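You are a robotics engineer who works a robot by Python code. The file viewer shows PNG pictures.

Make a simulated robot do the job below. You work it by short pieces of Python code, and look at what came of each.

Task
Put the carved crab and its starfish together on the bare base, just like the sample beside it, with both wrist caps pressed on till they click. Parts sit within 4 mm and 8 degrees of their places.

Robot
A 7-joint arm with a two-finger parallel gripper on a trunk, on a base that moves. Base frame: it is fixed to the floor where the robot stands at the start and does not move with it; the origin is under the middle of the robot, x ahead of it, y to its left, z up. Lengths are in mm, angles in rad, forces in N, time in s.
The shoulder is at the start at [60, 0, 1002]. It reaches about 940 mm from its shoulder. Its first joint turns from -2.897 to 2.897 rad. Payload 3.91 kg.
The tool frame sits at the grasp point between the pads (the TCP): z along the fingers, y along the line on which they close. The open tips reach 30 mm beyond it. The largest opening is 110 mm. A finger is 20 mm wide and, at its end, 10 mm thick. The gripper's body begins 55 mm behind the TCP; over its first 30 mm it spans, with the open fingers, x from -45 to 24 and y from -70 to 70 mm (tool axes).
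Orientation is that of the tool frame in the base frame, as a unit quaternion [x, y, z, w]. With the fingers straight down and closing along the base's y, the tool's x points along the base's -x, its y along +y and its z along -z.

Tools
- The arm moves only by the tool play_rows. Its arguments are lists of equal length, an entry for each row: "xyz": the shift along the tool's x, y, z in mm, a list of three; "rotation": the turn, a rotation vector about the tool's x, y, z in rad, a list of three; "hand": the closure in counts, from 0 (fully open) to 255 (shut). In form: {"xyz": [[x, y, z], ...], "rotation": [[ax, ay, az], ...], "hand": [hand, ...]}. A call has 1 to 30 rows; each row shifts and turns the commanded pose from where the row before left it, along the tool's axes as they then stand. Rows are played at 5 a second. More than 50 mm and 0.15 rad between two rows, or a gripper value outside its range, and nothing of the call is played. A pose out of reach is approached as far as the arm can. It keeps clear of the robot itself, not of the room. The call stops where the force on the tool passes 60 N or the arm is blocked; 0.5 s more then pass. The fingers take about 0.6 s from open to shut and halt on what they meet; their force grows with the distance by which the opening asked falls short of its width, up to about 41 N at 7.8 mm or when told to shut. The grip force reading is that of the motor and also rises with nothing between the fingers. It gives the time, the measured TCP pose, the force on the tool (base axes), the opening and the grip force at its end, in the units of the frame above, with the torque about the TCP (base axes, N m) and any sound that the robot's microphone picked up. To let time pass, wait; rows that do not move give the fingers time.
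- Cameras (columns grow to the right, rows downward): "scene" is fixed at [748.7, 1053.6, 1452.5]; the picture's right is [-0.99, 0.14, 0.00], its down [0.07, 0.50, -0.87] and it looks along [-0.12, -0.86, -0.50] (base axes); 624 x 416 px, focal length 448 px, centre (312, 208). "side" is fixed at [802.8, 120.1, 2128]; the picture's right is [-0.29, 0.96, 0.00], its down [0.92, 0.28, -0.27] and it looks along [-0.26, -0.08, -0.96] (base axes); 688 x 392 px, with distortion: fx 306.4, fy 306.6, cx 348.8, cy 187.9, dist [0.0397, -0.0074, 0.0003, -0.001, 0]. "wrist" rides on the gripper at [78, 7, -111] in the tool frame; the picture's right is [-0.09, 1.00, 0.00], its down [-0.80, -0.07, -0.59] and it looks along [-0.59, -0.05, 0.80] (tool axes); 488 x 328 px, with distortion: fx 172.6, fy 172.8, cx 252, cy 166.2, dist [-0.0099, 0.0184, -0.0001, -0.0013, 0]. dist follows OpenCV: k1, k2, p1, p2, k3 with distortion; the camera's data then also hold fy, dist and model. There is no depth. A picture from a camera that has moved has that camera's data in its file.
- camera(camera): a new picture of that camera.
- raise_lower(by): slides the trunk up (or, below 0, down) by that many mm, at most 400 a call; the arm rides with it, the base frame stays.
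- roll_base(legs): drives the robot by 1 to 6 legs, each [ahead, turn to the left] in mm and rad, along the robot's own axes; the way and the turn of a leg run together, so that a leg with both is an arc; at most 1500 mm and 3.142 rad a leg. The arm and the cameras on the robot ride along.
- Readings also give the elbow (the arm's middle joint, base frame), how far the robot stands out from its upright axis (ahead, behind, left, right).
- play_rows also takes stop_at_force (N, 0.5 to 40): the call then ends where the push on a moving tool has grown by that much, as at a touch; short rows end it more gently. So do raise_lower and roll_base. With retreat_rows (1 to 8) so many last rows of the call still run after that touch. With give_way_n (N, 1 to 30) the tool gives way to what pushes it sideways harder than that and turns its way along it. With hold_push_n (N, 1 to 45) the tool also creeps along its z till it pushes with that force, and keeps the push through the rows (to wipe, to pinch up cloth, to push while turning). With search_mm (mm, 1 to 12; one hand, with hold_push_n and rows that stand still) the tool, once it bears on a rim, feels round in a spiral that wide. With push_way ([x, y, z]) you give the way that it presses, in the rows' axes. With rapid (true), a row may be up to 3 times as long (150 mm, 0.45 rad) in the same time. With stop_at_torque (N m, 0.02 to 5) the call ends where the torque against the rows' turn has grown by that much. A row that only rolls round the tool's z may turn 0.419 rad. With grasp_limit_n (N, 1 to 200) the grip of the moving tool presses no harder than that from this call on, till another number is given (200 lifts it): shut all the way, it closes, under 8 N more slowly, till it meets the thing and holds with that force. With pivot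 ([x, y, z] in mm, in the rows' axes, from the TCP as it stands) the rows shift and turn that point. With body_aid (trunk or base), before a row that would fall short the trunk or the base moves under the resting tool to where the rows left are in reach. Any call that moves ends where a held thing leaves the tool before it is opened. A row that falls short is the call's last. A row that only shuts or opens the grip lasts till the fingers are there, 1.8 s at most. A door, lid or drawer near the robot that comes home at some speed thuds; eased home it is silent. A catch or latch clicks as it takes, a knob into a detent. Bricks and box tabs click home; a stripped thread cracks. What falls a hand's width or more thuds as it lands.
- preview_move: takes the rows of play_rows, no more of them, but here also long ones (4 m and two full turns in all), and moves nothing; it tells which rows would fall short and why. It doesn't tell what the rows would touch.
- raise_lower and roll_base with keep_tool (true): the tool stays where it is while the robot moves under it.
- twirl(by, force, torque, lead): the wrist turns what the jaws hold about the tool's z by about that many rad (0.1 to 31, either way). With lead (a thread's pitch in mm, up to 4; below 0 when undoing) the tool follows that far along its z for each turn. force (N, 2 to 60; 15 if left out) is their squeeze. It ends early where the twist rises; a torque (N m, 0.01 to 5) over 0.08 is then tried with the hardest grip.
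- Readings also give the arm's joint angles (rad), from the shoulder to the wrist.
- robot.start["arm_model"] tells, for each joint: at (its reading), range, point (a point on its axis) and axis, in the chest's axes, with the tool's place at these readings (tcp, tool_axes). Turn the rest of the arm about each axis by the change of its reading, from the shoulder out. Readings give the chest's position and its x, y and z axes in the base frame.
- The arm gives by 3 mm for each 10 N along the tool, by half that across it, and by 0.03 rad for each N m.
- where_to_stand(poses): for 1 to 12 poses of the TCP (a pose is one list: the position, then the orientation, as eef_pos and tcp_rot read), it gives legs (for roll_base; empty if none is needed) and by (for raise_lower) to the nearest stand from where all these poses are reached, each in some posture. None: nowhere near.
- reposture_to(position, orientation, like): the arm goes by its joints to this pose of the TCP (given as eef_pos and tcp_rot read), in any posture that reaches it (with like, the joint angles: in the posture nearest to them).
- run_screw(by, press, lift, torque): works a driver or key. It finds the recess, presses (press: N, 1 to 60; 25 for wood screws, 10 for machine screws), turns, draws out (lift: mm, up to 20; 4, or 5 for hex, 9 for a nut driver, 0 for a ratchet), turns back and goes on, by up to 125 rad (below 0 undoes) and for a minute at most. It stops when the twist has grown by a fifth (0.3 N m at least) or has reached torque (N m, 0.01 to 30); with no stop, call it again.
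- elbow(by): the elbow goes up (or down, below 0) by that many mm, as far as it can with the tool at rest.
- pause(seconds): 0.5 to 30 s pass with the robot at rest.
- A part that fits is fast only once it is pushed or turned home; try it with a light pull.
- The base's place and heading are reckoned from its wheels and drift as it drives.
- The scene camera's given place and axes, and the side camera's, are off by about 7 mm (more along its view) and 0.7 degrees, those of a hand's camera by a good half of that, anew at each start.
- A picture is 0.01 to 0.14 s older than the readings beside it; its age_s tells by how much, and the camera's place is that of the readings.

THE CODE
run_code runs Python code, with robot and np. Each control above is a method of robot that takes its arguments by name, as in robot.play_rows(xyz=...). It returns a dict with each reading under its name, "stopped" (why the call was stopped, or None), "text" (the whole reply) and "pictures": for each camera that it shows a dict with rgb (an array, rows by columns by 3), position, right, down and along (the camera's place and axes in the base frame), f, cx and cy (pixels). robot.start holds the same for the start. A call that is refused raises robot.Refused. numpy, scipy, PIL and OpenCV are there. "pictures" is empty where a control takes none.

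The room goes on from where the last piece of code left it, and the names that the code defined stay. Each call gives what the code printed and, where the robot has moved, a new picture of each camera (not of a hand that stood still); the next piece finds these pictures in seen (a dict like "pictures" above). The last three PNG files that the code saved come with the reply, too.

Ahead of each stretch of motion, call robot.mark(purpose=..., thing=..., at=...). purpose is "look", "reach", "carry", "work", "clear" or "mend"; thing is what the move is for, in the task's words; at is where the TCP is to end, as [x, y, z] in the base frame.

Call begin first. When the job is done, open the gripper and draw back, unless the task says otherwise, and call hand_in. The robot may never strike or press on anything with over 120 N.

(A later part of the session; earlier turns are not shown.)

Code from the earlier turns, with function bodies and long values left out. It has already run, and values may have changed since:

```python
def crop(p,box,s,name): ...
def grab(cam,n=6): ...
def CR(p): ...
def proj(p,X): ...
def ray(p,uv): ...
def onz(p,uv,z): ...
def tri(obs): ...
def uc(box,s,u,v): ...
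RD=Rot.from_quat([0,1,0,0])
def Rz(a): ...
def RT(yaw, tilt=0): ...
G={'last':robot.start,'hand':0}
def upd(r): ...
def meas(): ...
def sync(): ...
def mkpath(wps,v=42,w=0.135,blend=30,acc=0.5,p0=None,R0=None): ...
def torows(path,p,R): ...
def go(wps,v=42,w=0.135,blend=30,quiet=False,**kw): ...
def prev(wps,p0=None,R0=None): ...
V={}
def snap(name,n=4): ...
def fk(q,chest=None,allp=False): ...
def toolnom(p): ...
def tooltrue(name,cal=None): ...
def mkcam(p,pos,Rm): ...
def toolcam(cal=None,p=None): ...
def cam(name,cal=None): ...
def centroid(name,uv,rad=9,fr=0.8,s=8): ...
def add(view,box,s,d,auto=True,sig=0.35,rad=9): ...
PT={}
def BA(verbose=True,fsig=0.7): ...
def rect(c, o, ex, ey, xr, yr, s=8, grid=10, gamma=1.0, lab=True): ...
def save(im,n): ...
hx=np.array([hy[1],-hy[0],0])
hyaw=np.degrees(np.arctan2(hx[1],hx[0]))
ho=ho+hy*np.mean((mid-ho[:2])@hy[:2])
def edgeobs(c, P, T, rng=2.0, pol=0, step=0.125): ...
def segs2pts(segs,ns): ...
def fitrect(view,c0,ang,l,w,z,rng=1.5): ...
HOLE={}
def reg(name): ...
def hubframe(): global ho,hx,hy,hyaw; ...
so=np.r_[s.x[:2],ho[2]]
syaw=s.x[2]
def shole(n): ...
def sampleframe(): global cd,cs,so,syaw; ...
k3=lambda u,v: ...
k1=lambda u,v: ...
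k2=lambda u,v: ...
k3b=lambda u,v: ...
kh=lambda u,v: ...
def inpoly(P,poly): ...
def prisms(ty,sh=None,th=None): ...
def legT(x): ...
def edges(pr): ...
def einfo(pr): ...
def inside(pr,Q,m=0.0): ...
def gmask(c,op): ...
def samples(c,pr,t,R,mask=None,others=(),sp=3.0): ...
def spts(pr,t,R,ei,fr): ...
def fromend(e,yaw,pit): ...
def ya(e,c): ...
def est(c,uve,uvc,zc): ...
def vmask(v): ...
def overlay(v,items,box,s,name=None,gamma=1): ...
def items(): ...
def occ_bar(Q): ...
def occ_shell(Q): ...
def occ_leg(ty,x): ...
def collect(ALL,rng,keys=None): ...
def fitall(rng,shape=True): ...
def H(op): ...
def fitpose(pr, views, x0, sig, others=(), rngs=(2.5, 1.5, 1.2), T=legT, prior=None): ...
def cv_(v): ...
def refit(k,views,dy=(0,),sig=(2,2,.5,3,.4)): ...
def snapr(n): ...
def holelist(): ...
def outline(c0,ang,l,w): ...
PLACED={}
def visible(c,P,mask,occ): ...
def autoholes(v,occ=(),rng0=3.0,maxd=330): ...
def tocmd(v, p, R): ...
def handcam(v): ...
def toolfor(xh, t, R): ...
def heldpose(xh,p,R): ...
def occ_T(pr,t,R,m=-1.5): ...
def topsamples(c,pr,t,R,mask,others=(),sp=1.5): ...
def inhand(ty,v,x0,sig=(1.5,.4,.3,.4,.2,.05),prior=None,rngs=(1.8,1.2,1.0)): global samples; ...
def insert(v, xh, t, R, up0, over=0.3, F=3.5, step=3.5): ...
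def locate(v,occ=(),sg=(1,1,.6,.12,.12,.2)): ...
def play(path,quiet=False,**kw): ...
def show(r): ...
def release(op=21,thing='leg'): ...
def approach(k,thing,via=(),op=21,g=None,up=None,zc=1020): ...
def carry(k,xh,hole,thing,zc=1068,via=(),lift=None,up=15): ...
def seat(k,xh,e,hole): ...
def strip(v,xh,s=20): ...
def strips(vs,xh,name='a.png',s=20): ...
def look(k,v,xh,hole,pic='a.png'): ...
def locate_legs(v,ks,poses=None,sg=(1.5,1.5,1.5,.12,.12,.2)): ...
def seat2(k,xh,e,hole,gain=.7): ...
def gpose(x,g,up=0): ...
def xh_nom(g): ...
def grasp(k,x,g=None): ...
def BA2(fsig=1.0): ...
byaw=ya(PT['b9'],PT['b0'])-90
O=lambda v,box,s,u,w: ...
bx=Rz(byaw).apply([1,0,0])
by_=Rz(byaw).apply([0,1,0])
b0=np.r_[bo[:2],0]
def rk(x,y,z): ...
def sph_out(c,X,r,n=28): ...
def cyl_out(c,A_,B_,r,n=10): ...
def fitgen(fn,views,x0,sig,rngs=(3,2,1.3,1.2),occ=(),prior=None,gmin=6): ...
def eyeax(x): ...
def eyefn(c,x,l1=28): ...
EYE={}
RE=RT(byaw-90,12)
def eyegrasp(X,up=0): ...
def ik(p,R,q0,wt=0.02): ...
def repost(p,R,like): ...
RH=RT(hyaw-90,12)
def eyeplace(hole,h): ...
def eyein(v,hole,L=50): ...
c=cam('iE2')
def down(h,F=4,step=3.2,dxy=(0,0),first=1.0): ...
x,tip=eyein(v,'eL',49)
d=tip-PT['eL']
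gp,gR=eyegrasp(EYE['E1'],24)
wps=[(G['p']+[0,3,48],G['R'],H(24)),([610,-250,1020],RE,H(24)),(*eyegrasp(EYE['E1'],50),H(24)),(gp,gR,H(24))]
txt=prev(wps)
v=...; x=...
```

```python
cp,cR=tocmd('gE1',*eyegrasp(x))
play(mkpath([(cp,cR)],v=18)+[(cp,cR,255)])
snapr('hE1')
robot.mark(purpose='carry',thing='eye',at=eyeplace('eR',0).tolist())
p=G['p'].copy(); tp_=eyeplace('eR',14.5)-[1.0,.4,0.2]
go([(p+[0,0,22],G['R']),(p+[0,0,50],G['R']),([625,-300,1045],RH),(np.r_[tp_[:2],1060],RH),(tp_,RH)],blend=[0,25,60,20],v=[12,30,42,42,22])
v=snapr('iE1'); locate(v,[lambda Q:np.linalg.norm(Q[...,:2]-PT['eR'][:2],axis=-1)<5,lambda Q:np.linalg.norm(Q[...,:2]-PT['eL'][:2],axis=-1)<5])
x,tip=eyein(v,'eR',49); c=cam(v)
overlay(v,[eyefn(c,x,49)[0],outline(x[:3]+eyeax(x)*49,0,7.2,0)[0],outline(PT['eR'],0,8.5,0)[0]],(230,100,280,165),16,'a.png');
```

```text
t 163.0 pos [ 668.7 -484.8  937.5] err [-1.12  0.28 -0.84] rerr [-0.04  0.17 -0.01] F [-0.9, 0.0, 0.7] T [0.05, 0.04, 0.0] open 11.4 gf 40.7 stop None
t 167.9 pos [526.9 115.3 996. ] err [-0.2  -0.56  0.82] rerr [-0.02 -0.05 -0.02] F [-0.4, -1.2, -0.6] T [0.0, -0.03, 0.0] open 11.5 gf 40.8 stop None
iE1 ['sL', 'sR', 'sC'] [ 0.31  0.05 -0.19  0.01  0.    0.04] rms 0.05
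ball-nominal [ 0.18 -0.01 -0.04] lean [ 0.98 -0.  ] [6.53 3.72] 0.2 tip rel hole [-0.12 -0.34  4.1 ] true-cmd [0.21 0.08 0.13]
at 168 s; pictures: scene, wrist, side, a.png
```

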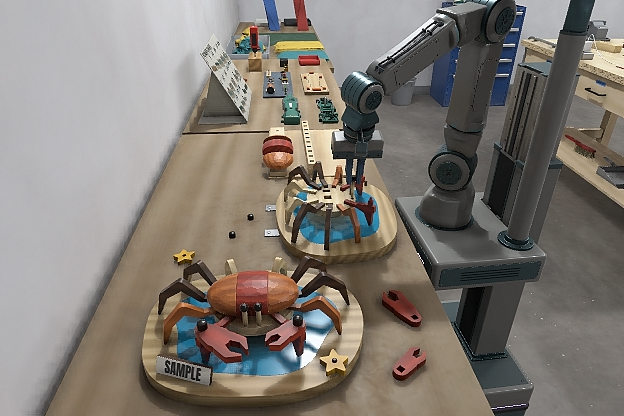

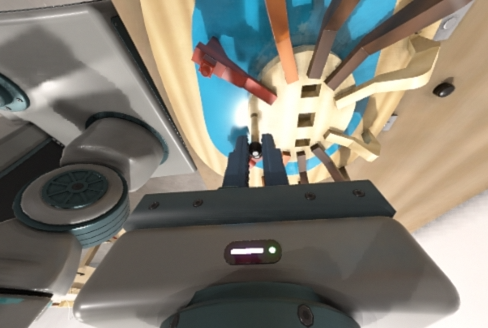

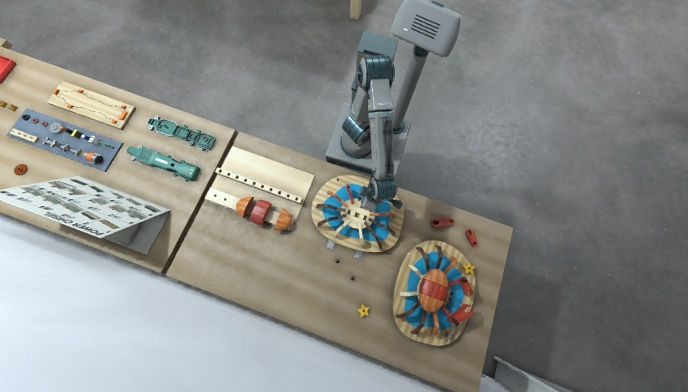

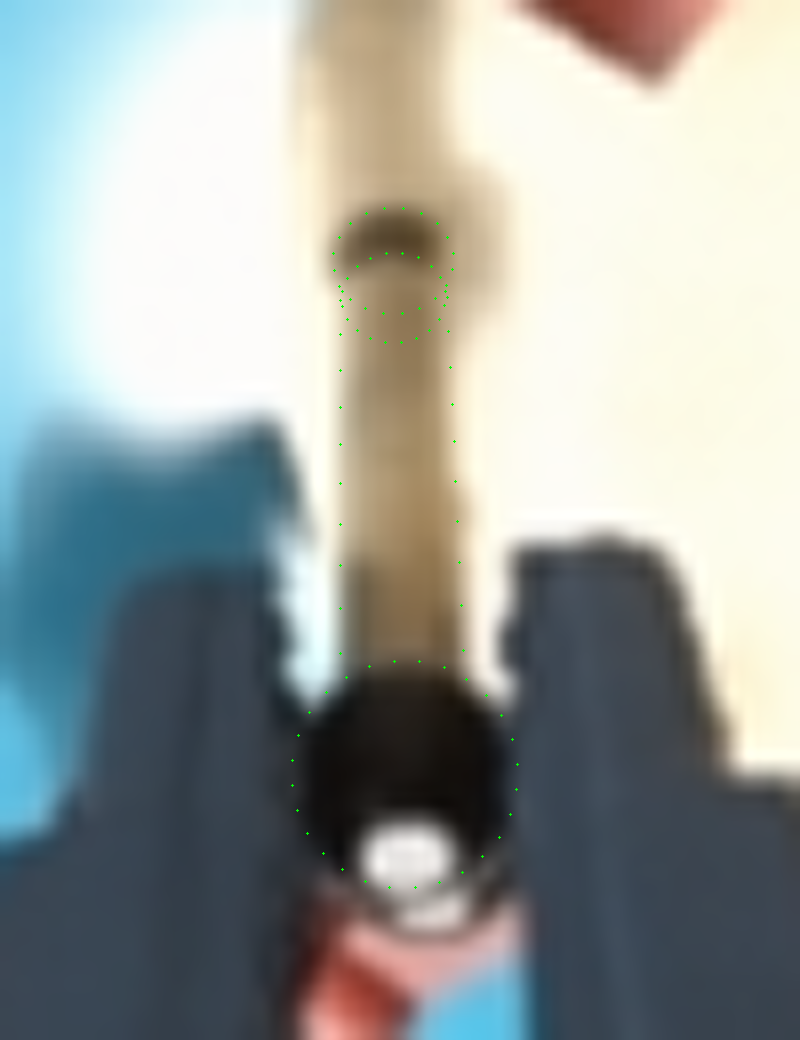

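```python
d=tip-PT['eR']; z0=G['p'][2]; down(d[2]+11.6,dxy=-.6*d[:2]); print('went',z0-G['p'][2])
v=snapr('kE1'); locate(v,[lambda Q:np.linalg.norm(Q[...,:2]-PT['eR'][:2],axis=-1)<5,lambda Q:np.linalg.norm(Q[...,:2]-PT['eL'][:2],axis=-1)<5]); t,R=tooltrue(v); print(t+R.apply([0,0,22])-PT['eR'])
crop(V[v],(215,70,295,170),10,'a.png')
```

```text
t 169.5 pos [527.5 115.6 978.5] err [ 0.34 -0.46 -0.98] rerr [-0.01  0.11 -0.03] F [0.0, 0.1, -0.7] T [-0.04, -0.01, -0.03] open 11.5 gf 41.0 stop None
went 15.698964028558976
kE1 ['sL', 'sR', 'sC'] [ 0.59 -0.16  0.12 -0.01 -0.01  0.03] rms 0.03
[ 0.02 -0.01 36.93]
at 169 s; pictures: scene, wrist, side, a.png
```

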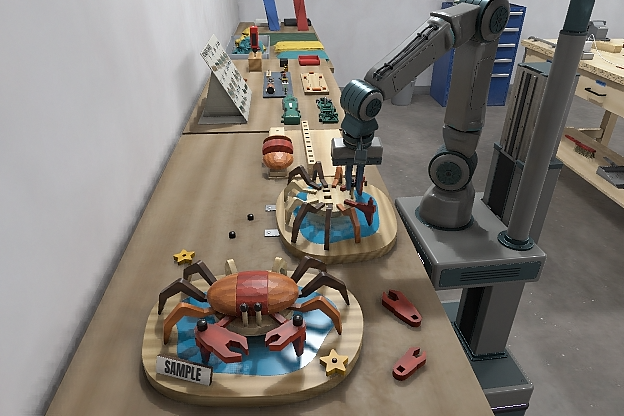

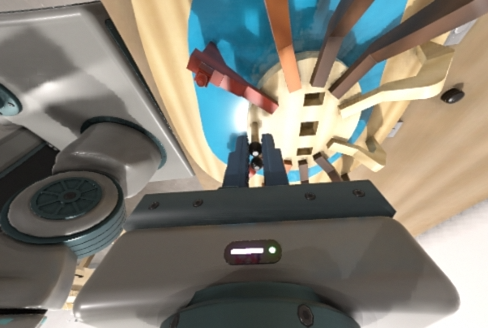

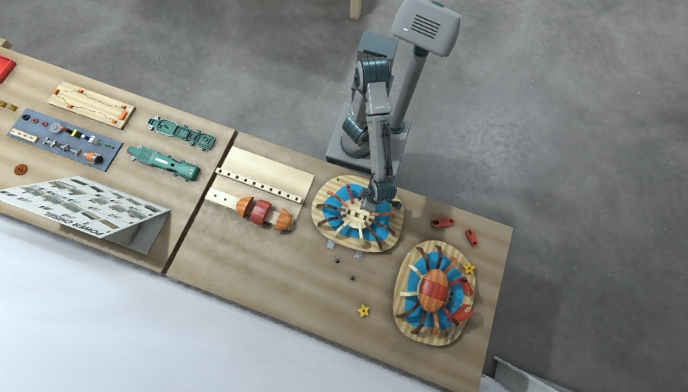

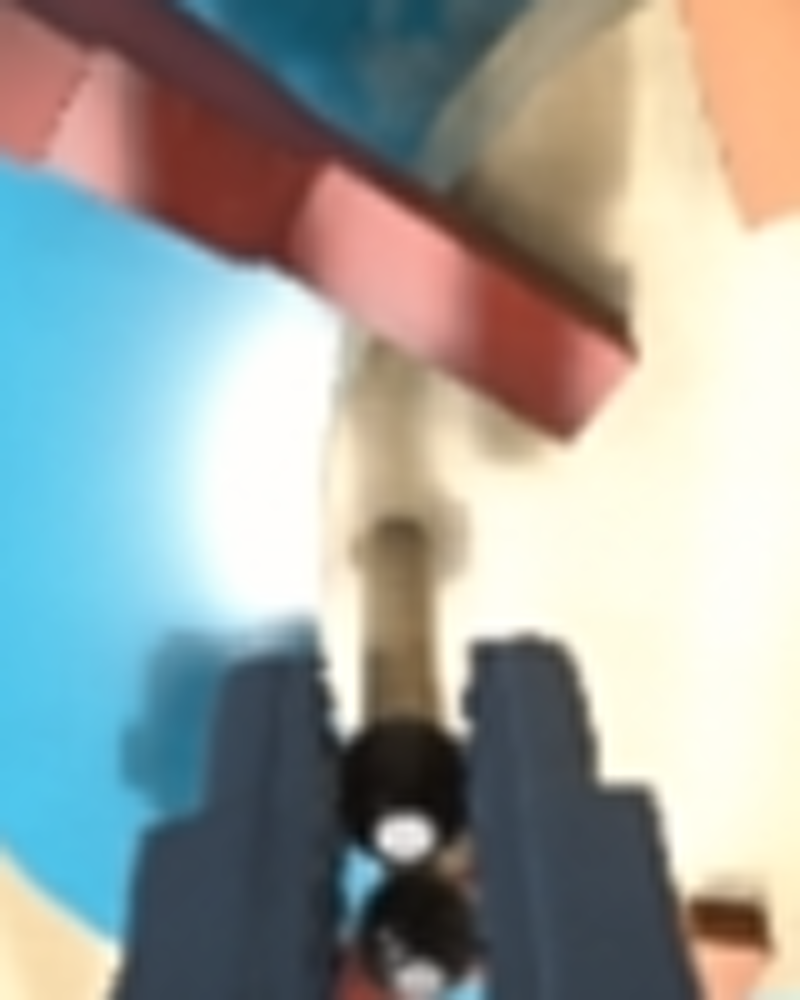

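```python
SP=dict(a=46.7,s=9.5,h=21.8,w=25.8,B=80.,ye=77.8)
def aofy(y,sp): return sp['a']*np.sqrt(np.clip(1-(y/sp['B'])**2,0,1)/(1-(sp['w']/sp['B'])**2))
def facepts(y,sp,k=1.0):
    a=sp['a']*k; h=sp['h']*k; s=sp['s']; th=np.linspace(.3,np.pi-.3,22)
    P=[np.c_[a*np.cos(th),0*th+y,s+h*np.sin(th)]]; T=[np.c_[-a*np.sin(th),0*th,h*np.cos(th)]]
    xs=np.linspace(-a+3,a-3,18); P.append(np.c_[xs,0*xs+y,0*xs]); T.append(np.tile([1.,0,0],(18,1)))
    for sg in(-1,1):
        zs=np.linspace(2,s-1,4); P.append(np.c_[0*zs+sg*a,0*zs+y,zs]); T.append(np.tile([0,0,1.],(4,1)))
    return np.vstack(P),np.vstack(T)
def rimpts(y0,y1,sp,n=12):
    ys=np.linspace(y0,y1,n); a=aofy(ys,sp); da=(aofy(ys+.1,sp)-a)/.1
    return np.vstack([np.c_[a,ys,0*ys],np.c_[-a,ys,0*ys]]),np.vstack([np.c_[da,1+0*ys,0*ys],np.c_[-da,1+0*ys,0*ys]])
def shellpts(pc,sp):
    w=sp['w']
    if pc=='M': L=[facepts(-w,sp),facepts(w,sp),rimpts(-w+2,w-2,sp,14)]
    else:
        sg=1 if pc=='R' else -1; xs=np.linspace(-8,8,6)
        L=[facepts(sg*(w+.5),sp),rimpts(sg*(w+3),sg*66,sp,14),(np.c_[xs,0*xs+sg*sp['ye'],0*xs],np.tile([1.,0,0],(6,1)))]
    P=np.vstack([l[0] for l in L]);T=np.vstack([l[1] for l in L]); return P,T/np.linalg.norm(T,axis=1)[:,None]
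YR={'M':(-25.8,25.8),'R':(26.3,77.8),'L':(-77.8,-26.3)}
def occ_sh(pc,x,m=0.25):
    t,R=legT(x); M=R.as_matrix()
    def f(Q):
        q=(Q-t)@M; a=aofy(q[...,1],SP)+1e-6; h=SP['h']*a/SP['a']
        return (q[...,1]>YR[pc][0]+m*.2)&(q[...,1]<YR[pc][1]-m*.2)&(q[...,2]>0)&((q[...,0]/(a-m))**2+(np.maximum(0,q[...,2]-SP['s'])/(h-m))**2<1)
    return f
def shellfn(pc,sp=None):
    def fn(c,x):
        P,T=shellpts(pc,SP if len(x)==6 else {**SP,**dict(zip(['a','s','h','w'],x[6:]))}); t,R=legT(x[:6]); return R.apply(P)+t,R.apply(T)
    return fn
SHL={'M':np.r_[rk(100.1,55.25,890.7),byaw,0,0],'L':np.r_[rk(100.1,1.3+26.3,890.7),byaw,0,0],'R':np.r_[rk(100.3,134-26.3,890.7),byaw,0,0]}
socc=lambda:[occ_sh(k,x) for k,x in SHL.items()]+[occ_bar]
x,e=fitgen(shellfn('M'),[cv_(v) for v in ['gD2','hD2','hP2','gP2','r2','h1','iP1','hP1']],np.r_[SHL['M'],46.7,9.5,21.8,25.8],[2,2,1,2,1,1,1,2,2,1],occ=socc(),rngs=(2,1.5,1.2)); print(x,e)
SHL['M']=x[:6]; SP.update(dict(zip(['a','s','h','w'],x[6:])))
for pc,vs in [('L',['gD2','hD2','r2','iP1','hP1','gP1','gD4','gE2']),('R',['r2','gP2','hP2','h1','iP1'])]:
    x,e=fitgen(shellfn(pc),[cv_(v) for v in vs],SHL[pc],[2,2,1,2,2,3],occ=socc(),rngs=(2.5,1.5,1.2)); print(pc,x,e); SHL[pc]=x
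for pc,x in SHL.items(): print(pc,(x[:3]-b0)@bx,(x[:3]-b0)@by_)
def shover(v,box,s,poses=None,occ=None):
    c=cam(v); L=[]
    for pc,x in (poses or SHL).items():
        P=shellfn(pc)(c,x)[0]; L.append(P[visible(c,P,vmask(v),socc() if occ is None else occ)])
    return overlay(v,[l for l in L if len(l)],box,s)
save(shover('r2',(230,95,430,190),7),'a.png'); save(shover('gD2',(290,0,488,200),5),'b.png'); save(shover('gP2',(270,40,400,190),7),'c.png')
```

```text
[ 682.06 -280.15  889.18   -3.43    0.06   -0.05   47.15    8.66   23.74   25.67] 0.21645236836641976
L [ 680.91 -307.64  890.85   -3.6    -0.33    2.86] 0.22902313753972148
R [ 685.93 -227.97  891.41   -3.45   -0.67   -3.96] 0.21306878090030393
M 99.73694851853531 54.861931123668086
L 100.29649679463967 27.34792470231708
R 100.34326153975766 107.1795305605627
at 169 s; pictures: a.png, b.png, c.png
```

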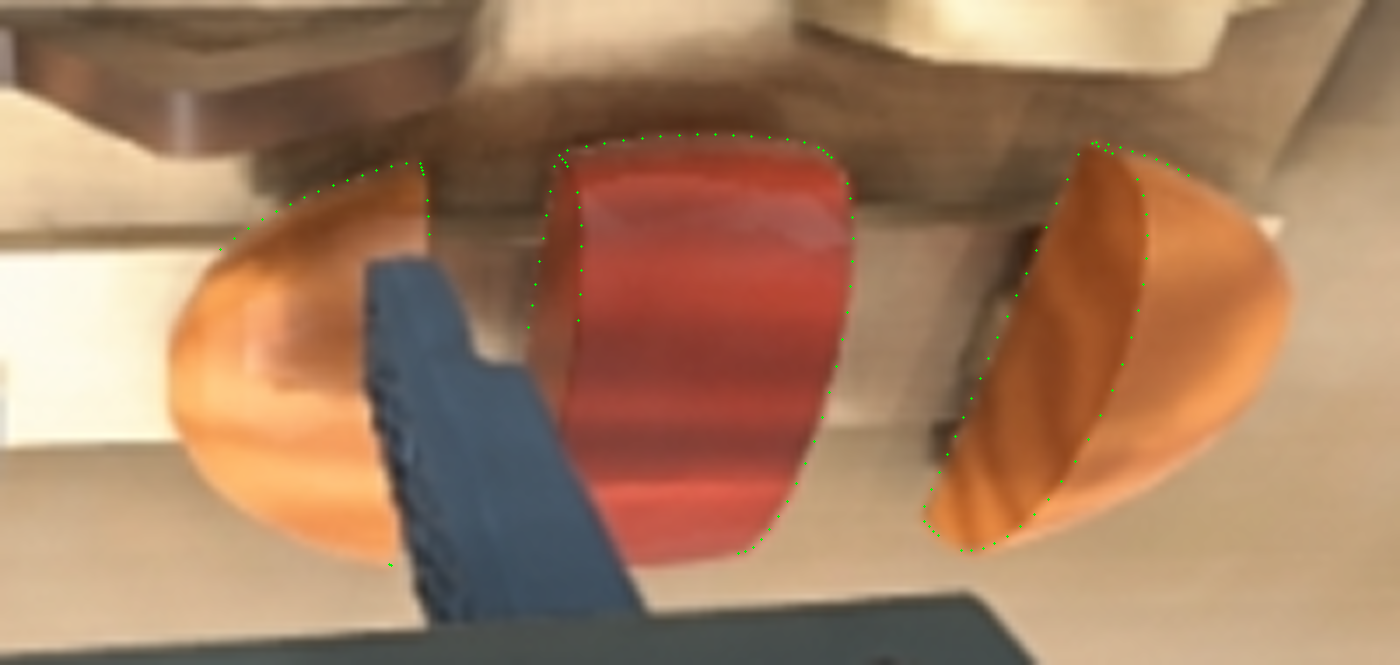

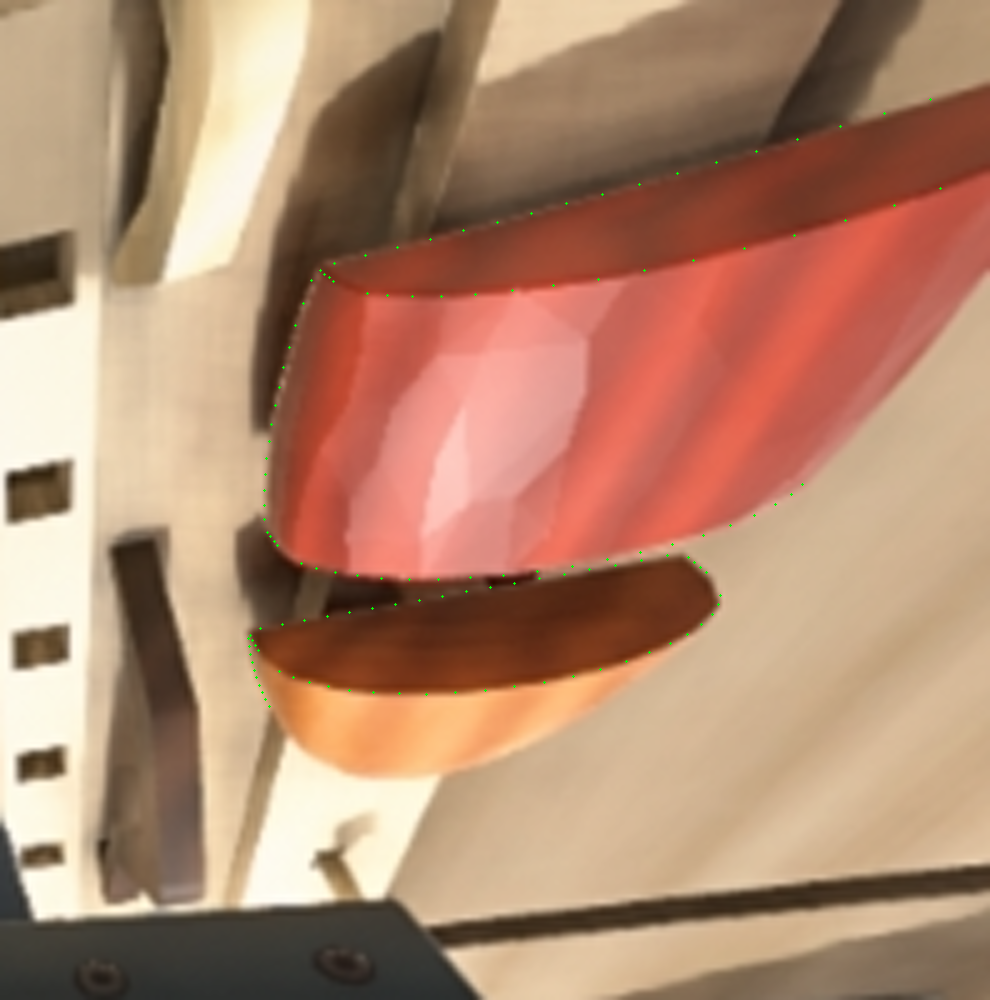

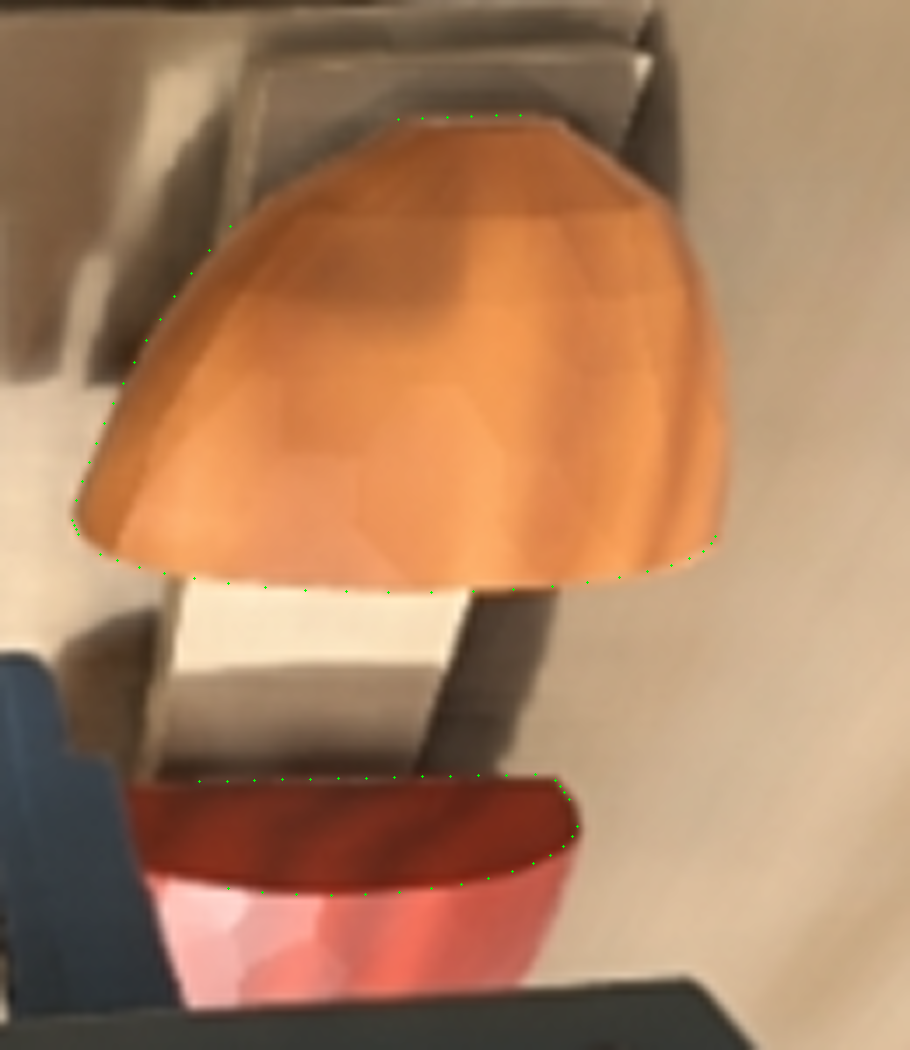

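```python
sampleframe()
x0=np.r_[so+[0,0,8.5],syaw,0,0]
def allshell(c,x):
    L=[shellfn(pc)(c,x) for pc in 'MLR']; return np.vstack([l[0] for l in L]),np.vstack([l[1] for l in L])
def occ_full(x):
    t,R=legT(x); M=R.as_matrix()
    def f(Q):
        q=(Q-t)@M; a=aofy(q[...,1],SP)+1e-6; h=SP['h']*a/SP['a']; m=.5
        return (abs(q[...,1])<77.3)&(q[...,2]>0)&((q[...,0]/(a-m))**2+(np.maximum(0,q[...,2]-SP['s'])/(h-m))**2<1)
    return f
x=x0
for i in range(2):
    x,e=fitgen(allshell,[cv_(v) for v in ['scene','s1','side']],x,[2,2,2,1.5,.3,.3],occ=[occ_full(x)],rngs=(2,1.3),prior=x0)
print(x,e,Rz(syaw).inv().apply(x[:3]-so))
ims=[]
for v,b,s in [('scene',(200,262,304,322),10),('s1',(205,112,325,195),8)]:
    c=cam(v); P=allshell(c,x)[0]; ims.append(overlay(v,[P[visible(c,P,vmask(v),[occ_full(x)])]],b,s))
save(ims[0],'a.png'); save(ims[1],'b.png')
```

```text
[776.37 445.48 -93.21 -90.17  72.87] [-0.83  0.02  0.38  0.22  0.02 -0.21  0.22  0.23  0.2  -0.26] [768.3  504.49 958.68] [790.62 503.69 958.68]
[776.03 446.2  930.04 -93.89   0.11   0.7 ] 0.28194756915568386 [-0.7  -0.38  9.38]
at 169 s; pictures: a.png, b.png
```

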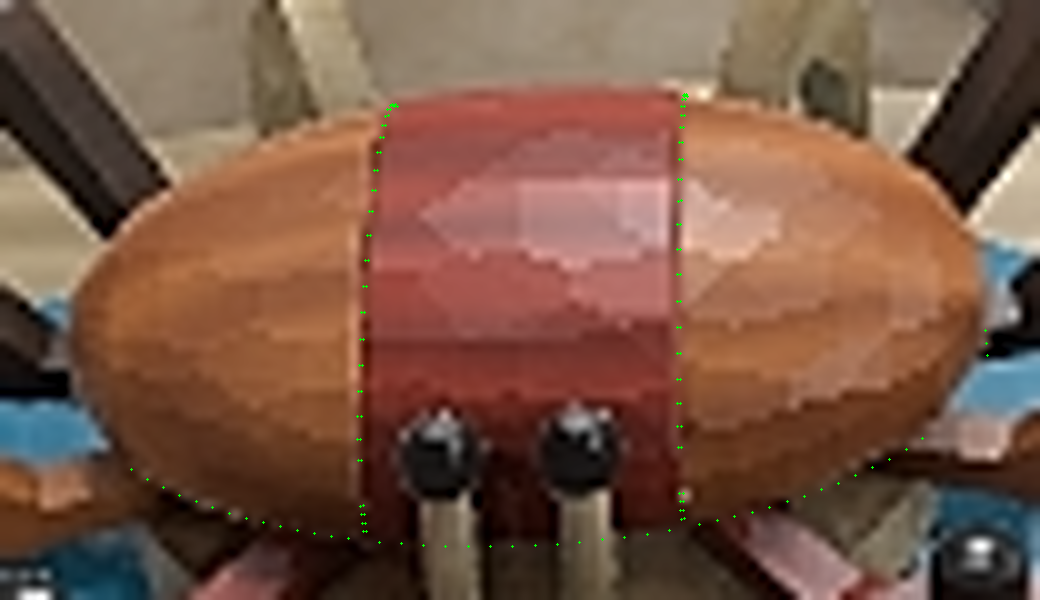

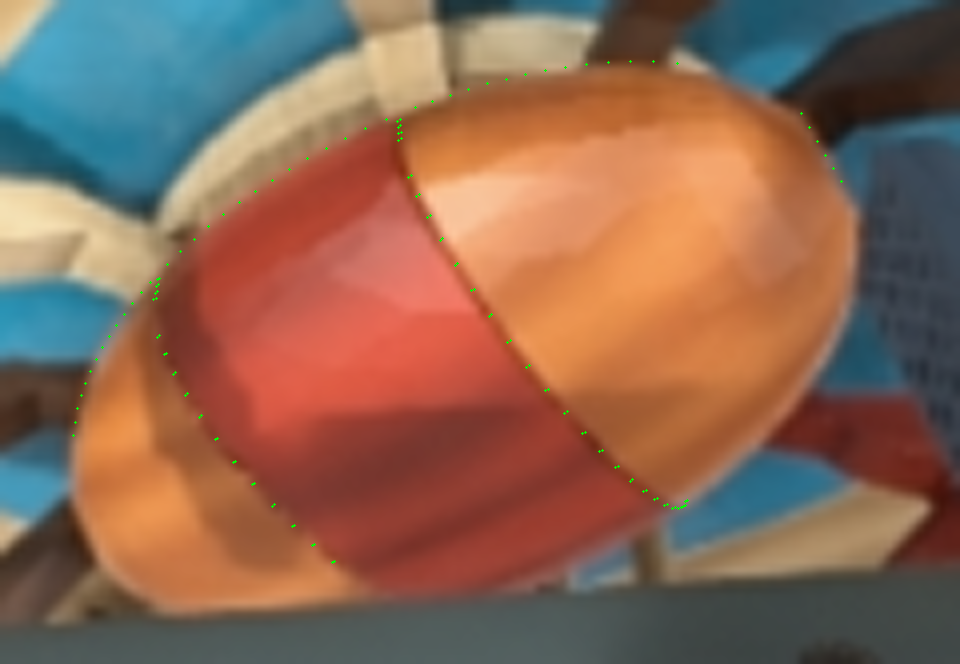

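```python
def occ_hub(Q):
    q=(Q-ho)@Rz(hyaw).as_matrix(); return (((q[...,0]+8)/60.5)**2+(q[...,1]/70)**2<1)&(q[...,2]<-.3)&(q[...,2]>-22)
PV={'D1':['iE2','iP2','iO2','iA2','iP1'],'D2':['iE2','iP2','iO2','iA2','iP1'],'D3':['iE2','iE1','iP2','iO1','iA1'],'D4':['iE2','iE1','iP2','iO1','iA1'],'O1':['iE2','iE1','kE1','iP2','iA1'],'A1':['iE2','iE1','kE1','kE2','iA2'],'A2':['iO2','kO2','iE2'],'P1':['iE2','iE1','iP2','kP2'],'O2':['iE2','iE1','kE2'],'P2':['iE2','iE1','kE2','kE1']}
def refitplaced(k,views,extra=()):
    oth=[occ_leg(j[0],y) for j,y in PLACED.items() if j!=k]+[occ_hub]+list(extra)
    x0=np.r_[PLACED[k][:5],0] if len(PLACED[k])==5 else PLACED[k]
    x,sc=fitpose(prisms(k[0]),[cv_(v) for v in views],x0,[.5,.5,.4,2,.7,1.5],oth,rngs=(2,1.3,1.2)); return x,sc
HN=dict(D1='L2',D2='L3',D3='R3',D4='R2',O1='R1',A1='R0',A2='L0',P1='L4',O2='L1',P2='R4')
for k in PV:
    x,sc=refitplaced(k,PV[k]); PLACED[k]=x; hp,ha=HOLE[HN[k]]; print(k,Rz(ha).inv().apply(x[:3]-hp),round(x[3]-ha,2),x[4:],round(sc,2))
def mgrasp(x,up=0):
    t,R=legT(x); return t+R.apply([0,0,38+up]),R*RD
SHL['M'][4:]=0
gp,gR=mgrasp(SHL['M'],34)
wps=[(G['p']+[0,3,48],G['R'],H(26)),([640,-120,1025],RT(-35,4),H(50)),(*mgrasp(SHL['M'],65),H(62)),(gp,gR,H(62))]
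txt=prev(wps); print(txt)
if txt.startswith('every'):
    release(24,'eye')
    robot.mark(purpose='reach',thing='middle shell piece',at=mgrasp(SHL['M'])[0].tolist())
    go(wps,blend=[18,60,22])
    v=snapr('gM'); locate(v,socc())
    x,e=fitgen(shellfn('M'),[cv_(v)],SHL['M'],[2,2,.3,1.5,.1,.1],occ=socc(),rngs=(2,1.5,1.2)); print(SHL['M'],x,e)
    save(shover(v,(130,20,380,190),6,{**SHL,'M':x}),'a.png'); print(G['last']['joint angles'],G['last']['elbow'])
```

```text
D1 [-0.83 -0.06 -0.03] 0.08 [ 0.08 -0.18] 0.67
D2 [-0.58 -0.29  0.04] 0.53 [-0.    0.09] 0.66
D3 [-1.13 -0.09 -0.2 ] -0.07 [ 0.13 -0.31] 0.65
D4 [-1.    0.09 -0.2 ] -0.05 [ 0.25 -0.14] 0.58
O1 [-0.59  0.44  0.21] 0.15 [0.29 0.07] 0.64
A1 [-0.86 -0.15 -0.39] -0.18 [2.05 0.2 ] 0.62
A2 [-0.58 -0.37  1.36] -0.66 [ 0.74 -0.27] 0.58
P1 [-0.36 -0.38 -0.74] 0.71 [ 1.14 -0.31] 0.66
O2 [-0.58 -0.52 -0.17] 0.28 [ 0.55 -0.02] 0.82
P2 [-0.55 -0.08  0.07] 0.43 [ 0.86 -0.91] 0.59
every row is in reach
t 173.6 pos [ 681.9 -278.6  960.4] err [-0.16  1.55 -0.78] rerr [ 0.12  0.23 -0.01] F [0.7, 0.4, 0.2] T [0.0, -0.03, 0.01] open 61.6 gf 0.1 stop None
gM ['b5', 'b6', 'b7'] [ 0.04 -0.22 -0.13  0.03 -0.01  0.08] rms 0.07
[ 682.06 -280.15  889.18   -3.43    0.      0.  ] [ 682.27 -279.86  889.01   -3.51   -0.01    0.01] 0.1636885408147999
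[0.934, 0.508, 0.559, 1.515, -0.279, 1.203, -0.271] [364.1, -160.7, 1257.5]
at 174 s; pictures: scene, wrist, side, a.png
```

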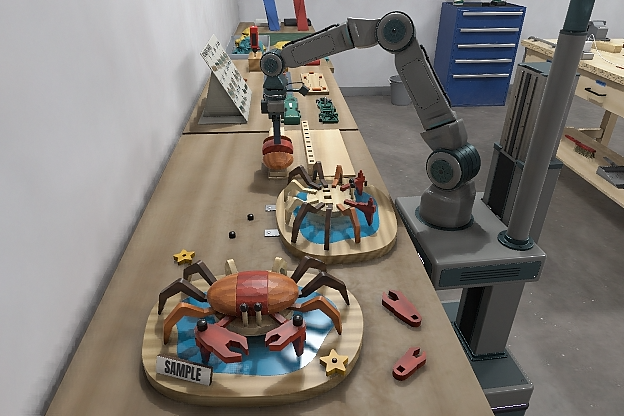

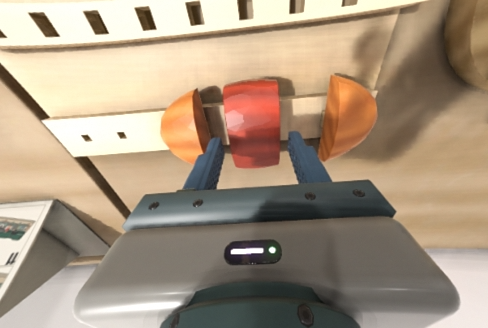

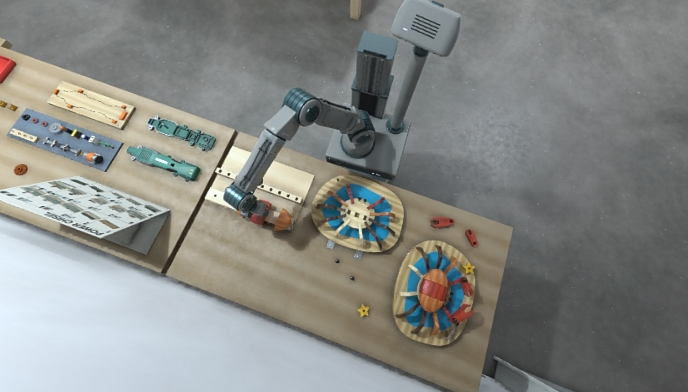

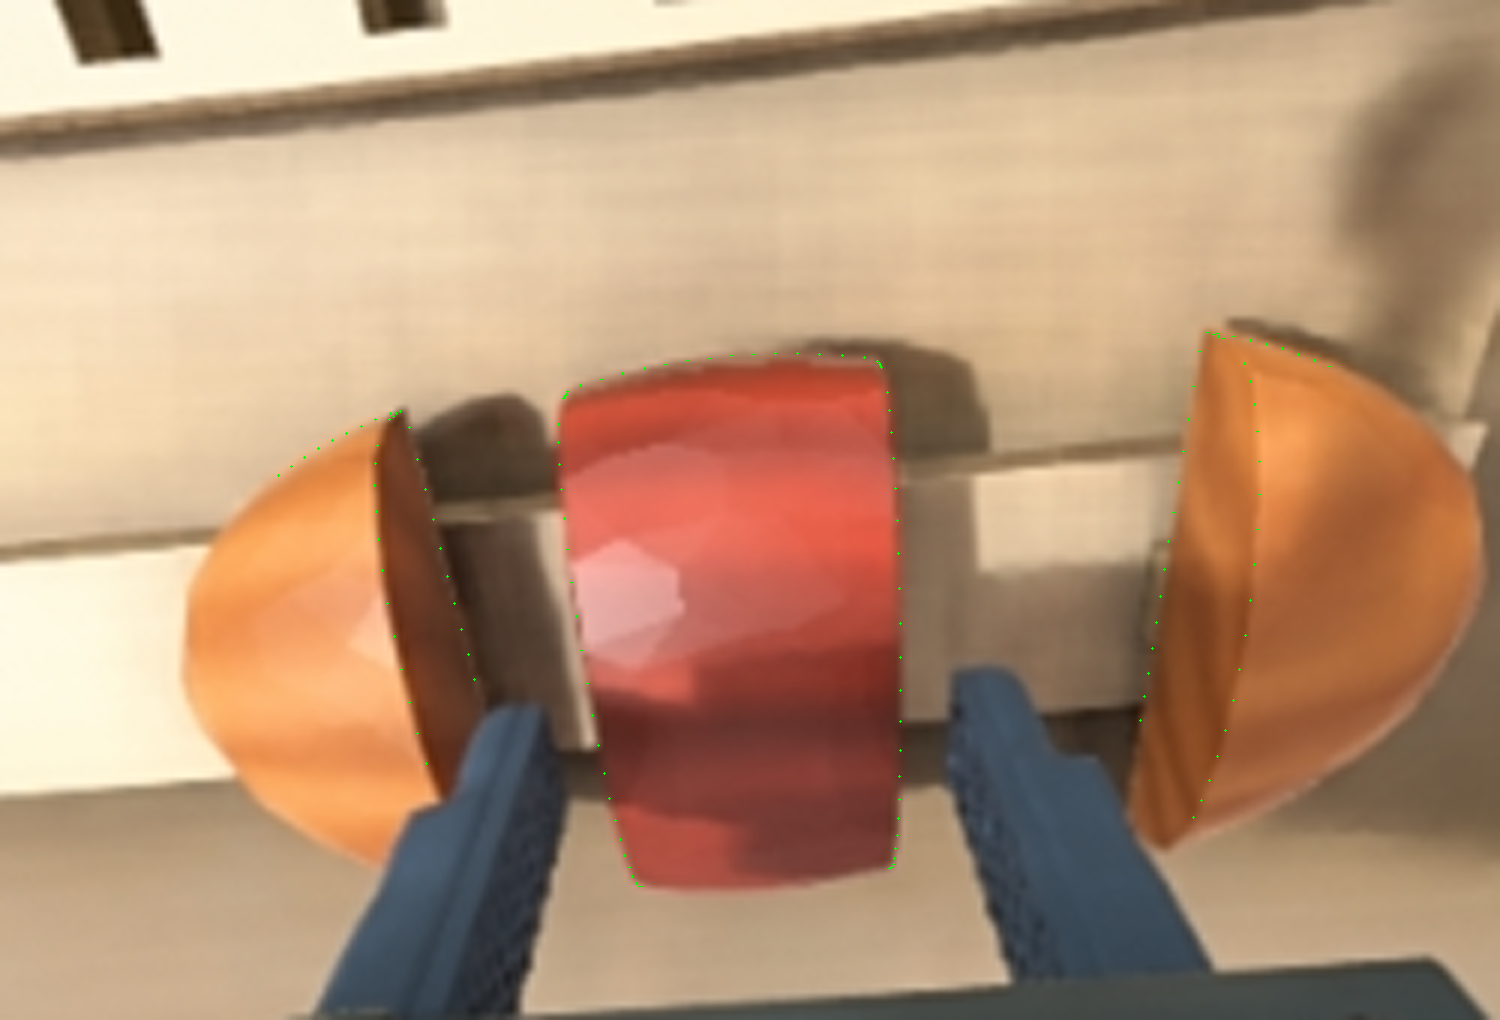

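```python
def fixed(tag,n=6):
    for b in('scene','side'):
        p=grab(b,n); p['base']=b; V[b+tag]=p
    return 'scene'+tag,'side'+tag
sA,sB=fixed('1')
for h in ('eL','eR'):
    y,e=fitgen(lambda c,x:sph_out(c,x[:3],6.5),[cv_(sA),cv_(sB)],PT[h]+[0,0,37.3],[2,2,.5],rngs=(1.5,1)); print(h,Rz(hyaw).inv().apply(y-PT[h]),e)
cp,cR=tocmd('gM',*mgrasp(x))
play(mkpath([(cp,cR)],v=20)+[(cp,cR,255)])
v=snapr('hM'); SHL.pop('M')
def inhandsh(pc,v,x0,sig=(1.5,.5,.4,.5,.3,.2)):
    return fitgen(shellfn(pc),[(handcam(v),vmask(v))],x0,sig,occ=[occ_sh(pc,x0)],rngs=(2,1.3,1.2))
xh,e=inhandsh('M',v,[0,0,-38,0,0,0]); print(xh,e)
so_=ho+hx*.25+[0,0,9]
tp_,tR_=toolfor(xh,so_+[0,0,18],Rz(hyaw)); tp_=tp_-[0.3,0,.3]
robot.mark(purpose='carry',thing='middle shell piece',at=toolfor(xh,so_,Rz(hyaw))[0].tolist())
p=G['p'].copy()
go([(p+[0,0,20],G['R']),(p+[0,0,115],G['R']),(np.r_[tp_[:2]+hx[:2]*6,1052],tR_),(tp_+hx*3+[0,0,14],tR_),(tp_,tR_)],blend=[0,35,25,5],v=[12,35,42,25,12])
v=snapr('iM'); xh1,e=inhandsh('M',v,xh); print(xh1,e)
sA,sB=fixed('2'); crop(V[sA],(300,150,370,220),14,'b.png'); crop(V[v],(130,0,380,190),6,'a.png')
```

```text
eL [ 0.38  0.35 36.99] 0.1754245542888882
eR [ 0.12  0.75 37.24] 0.253877451421967
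t 175.8 pos [ 681.5 -280.1  925.3] err [-0.43  0.39 -2.09] rerr [-0.06  0.06 -0.26] F [0.6, -0.2, 0.8] T [0.03, 0.03, 0.01] open 51.0 gf 41.1 stop None
[  0.33   0.4  -38.02   0.03  -0.     0.07] 0.2352830670274941
t 179.7 pos [586.5  96.7 985.3] err [ 1.25 -0.01 -0.09] rerr [ 0.19  0.22 -0.08] F [0.2, -0.1, -1.7] T [0.02, -0.01, 0.01] open 51.0 gf 40.5 stop None
[  0.42   0.43 -37.61  -0.1   -0.07   0.13] 0.17988137080630923
at 180 s; pictures: scene, wrist, side, b.png, a.png
```

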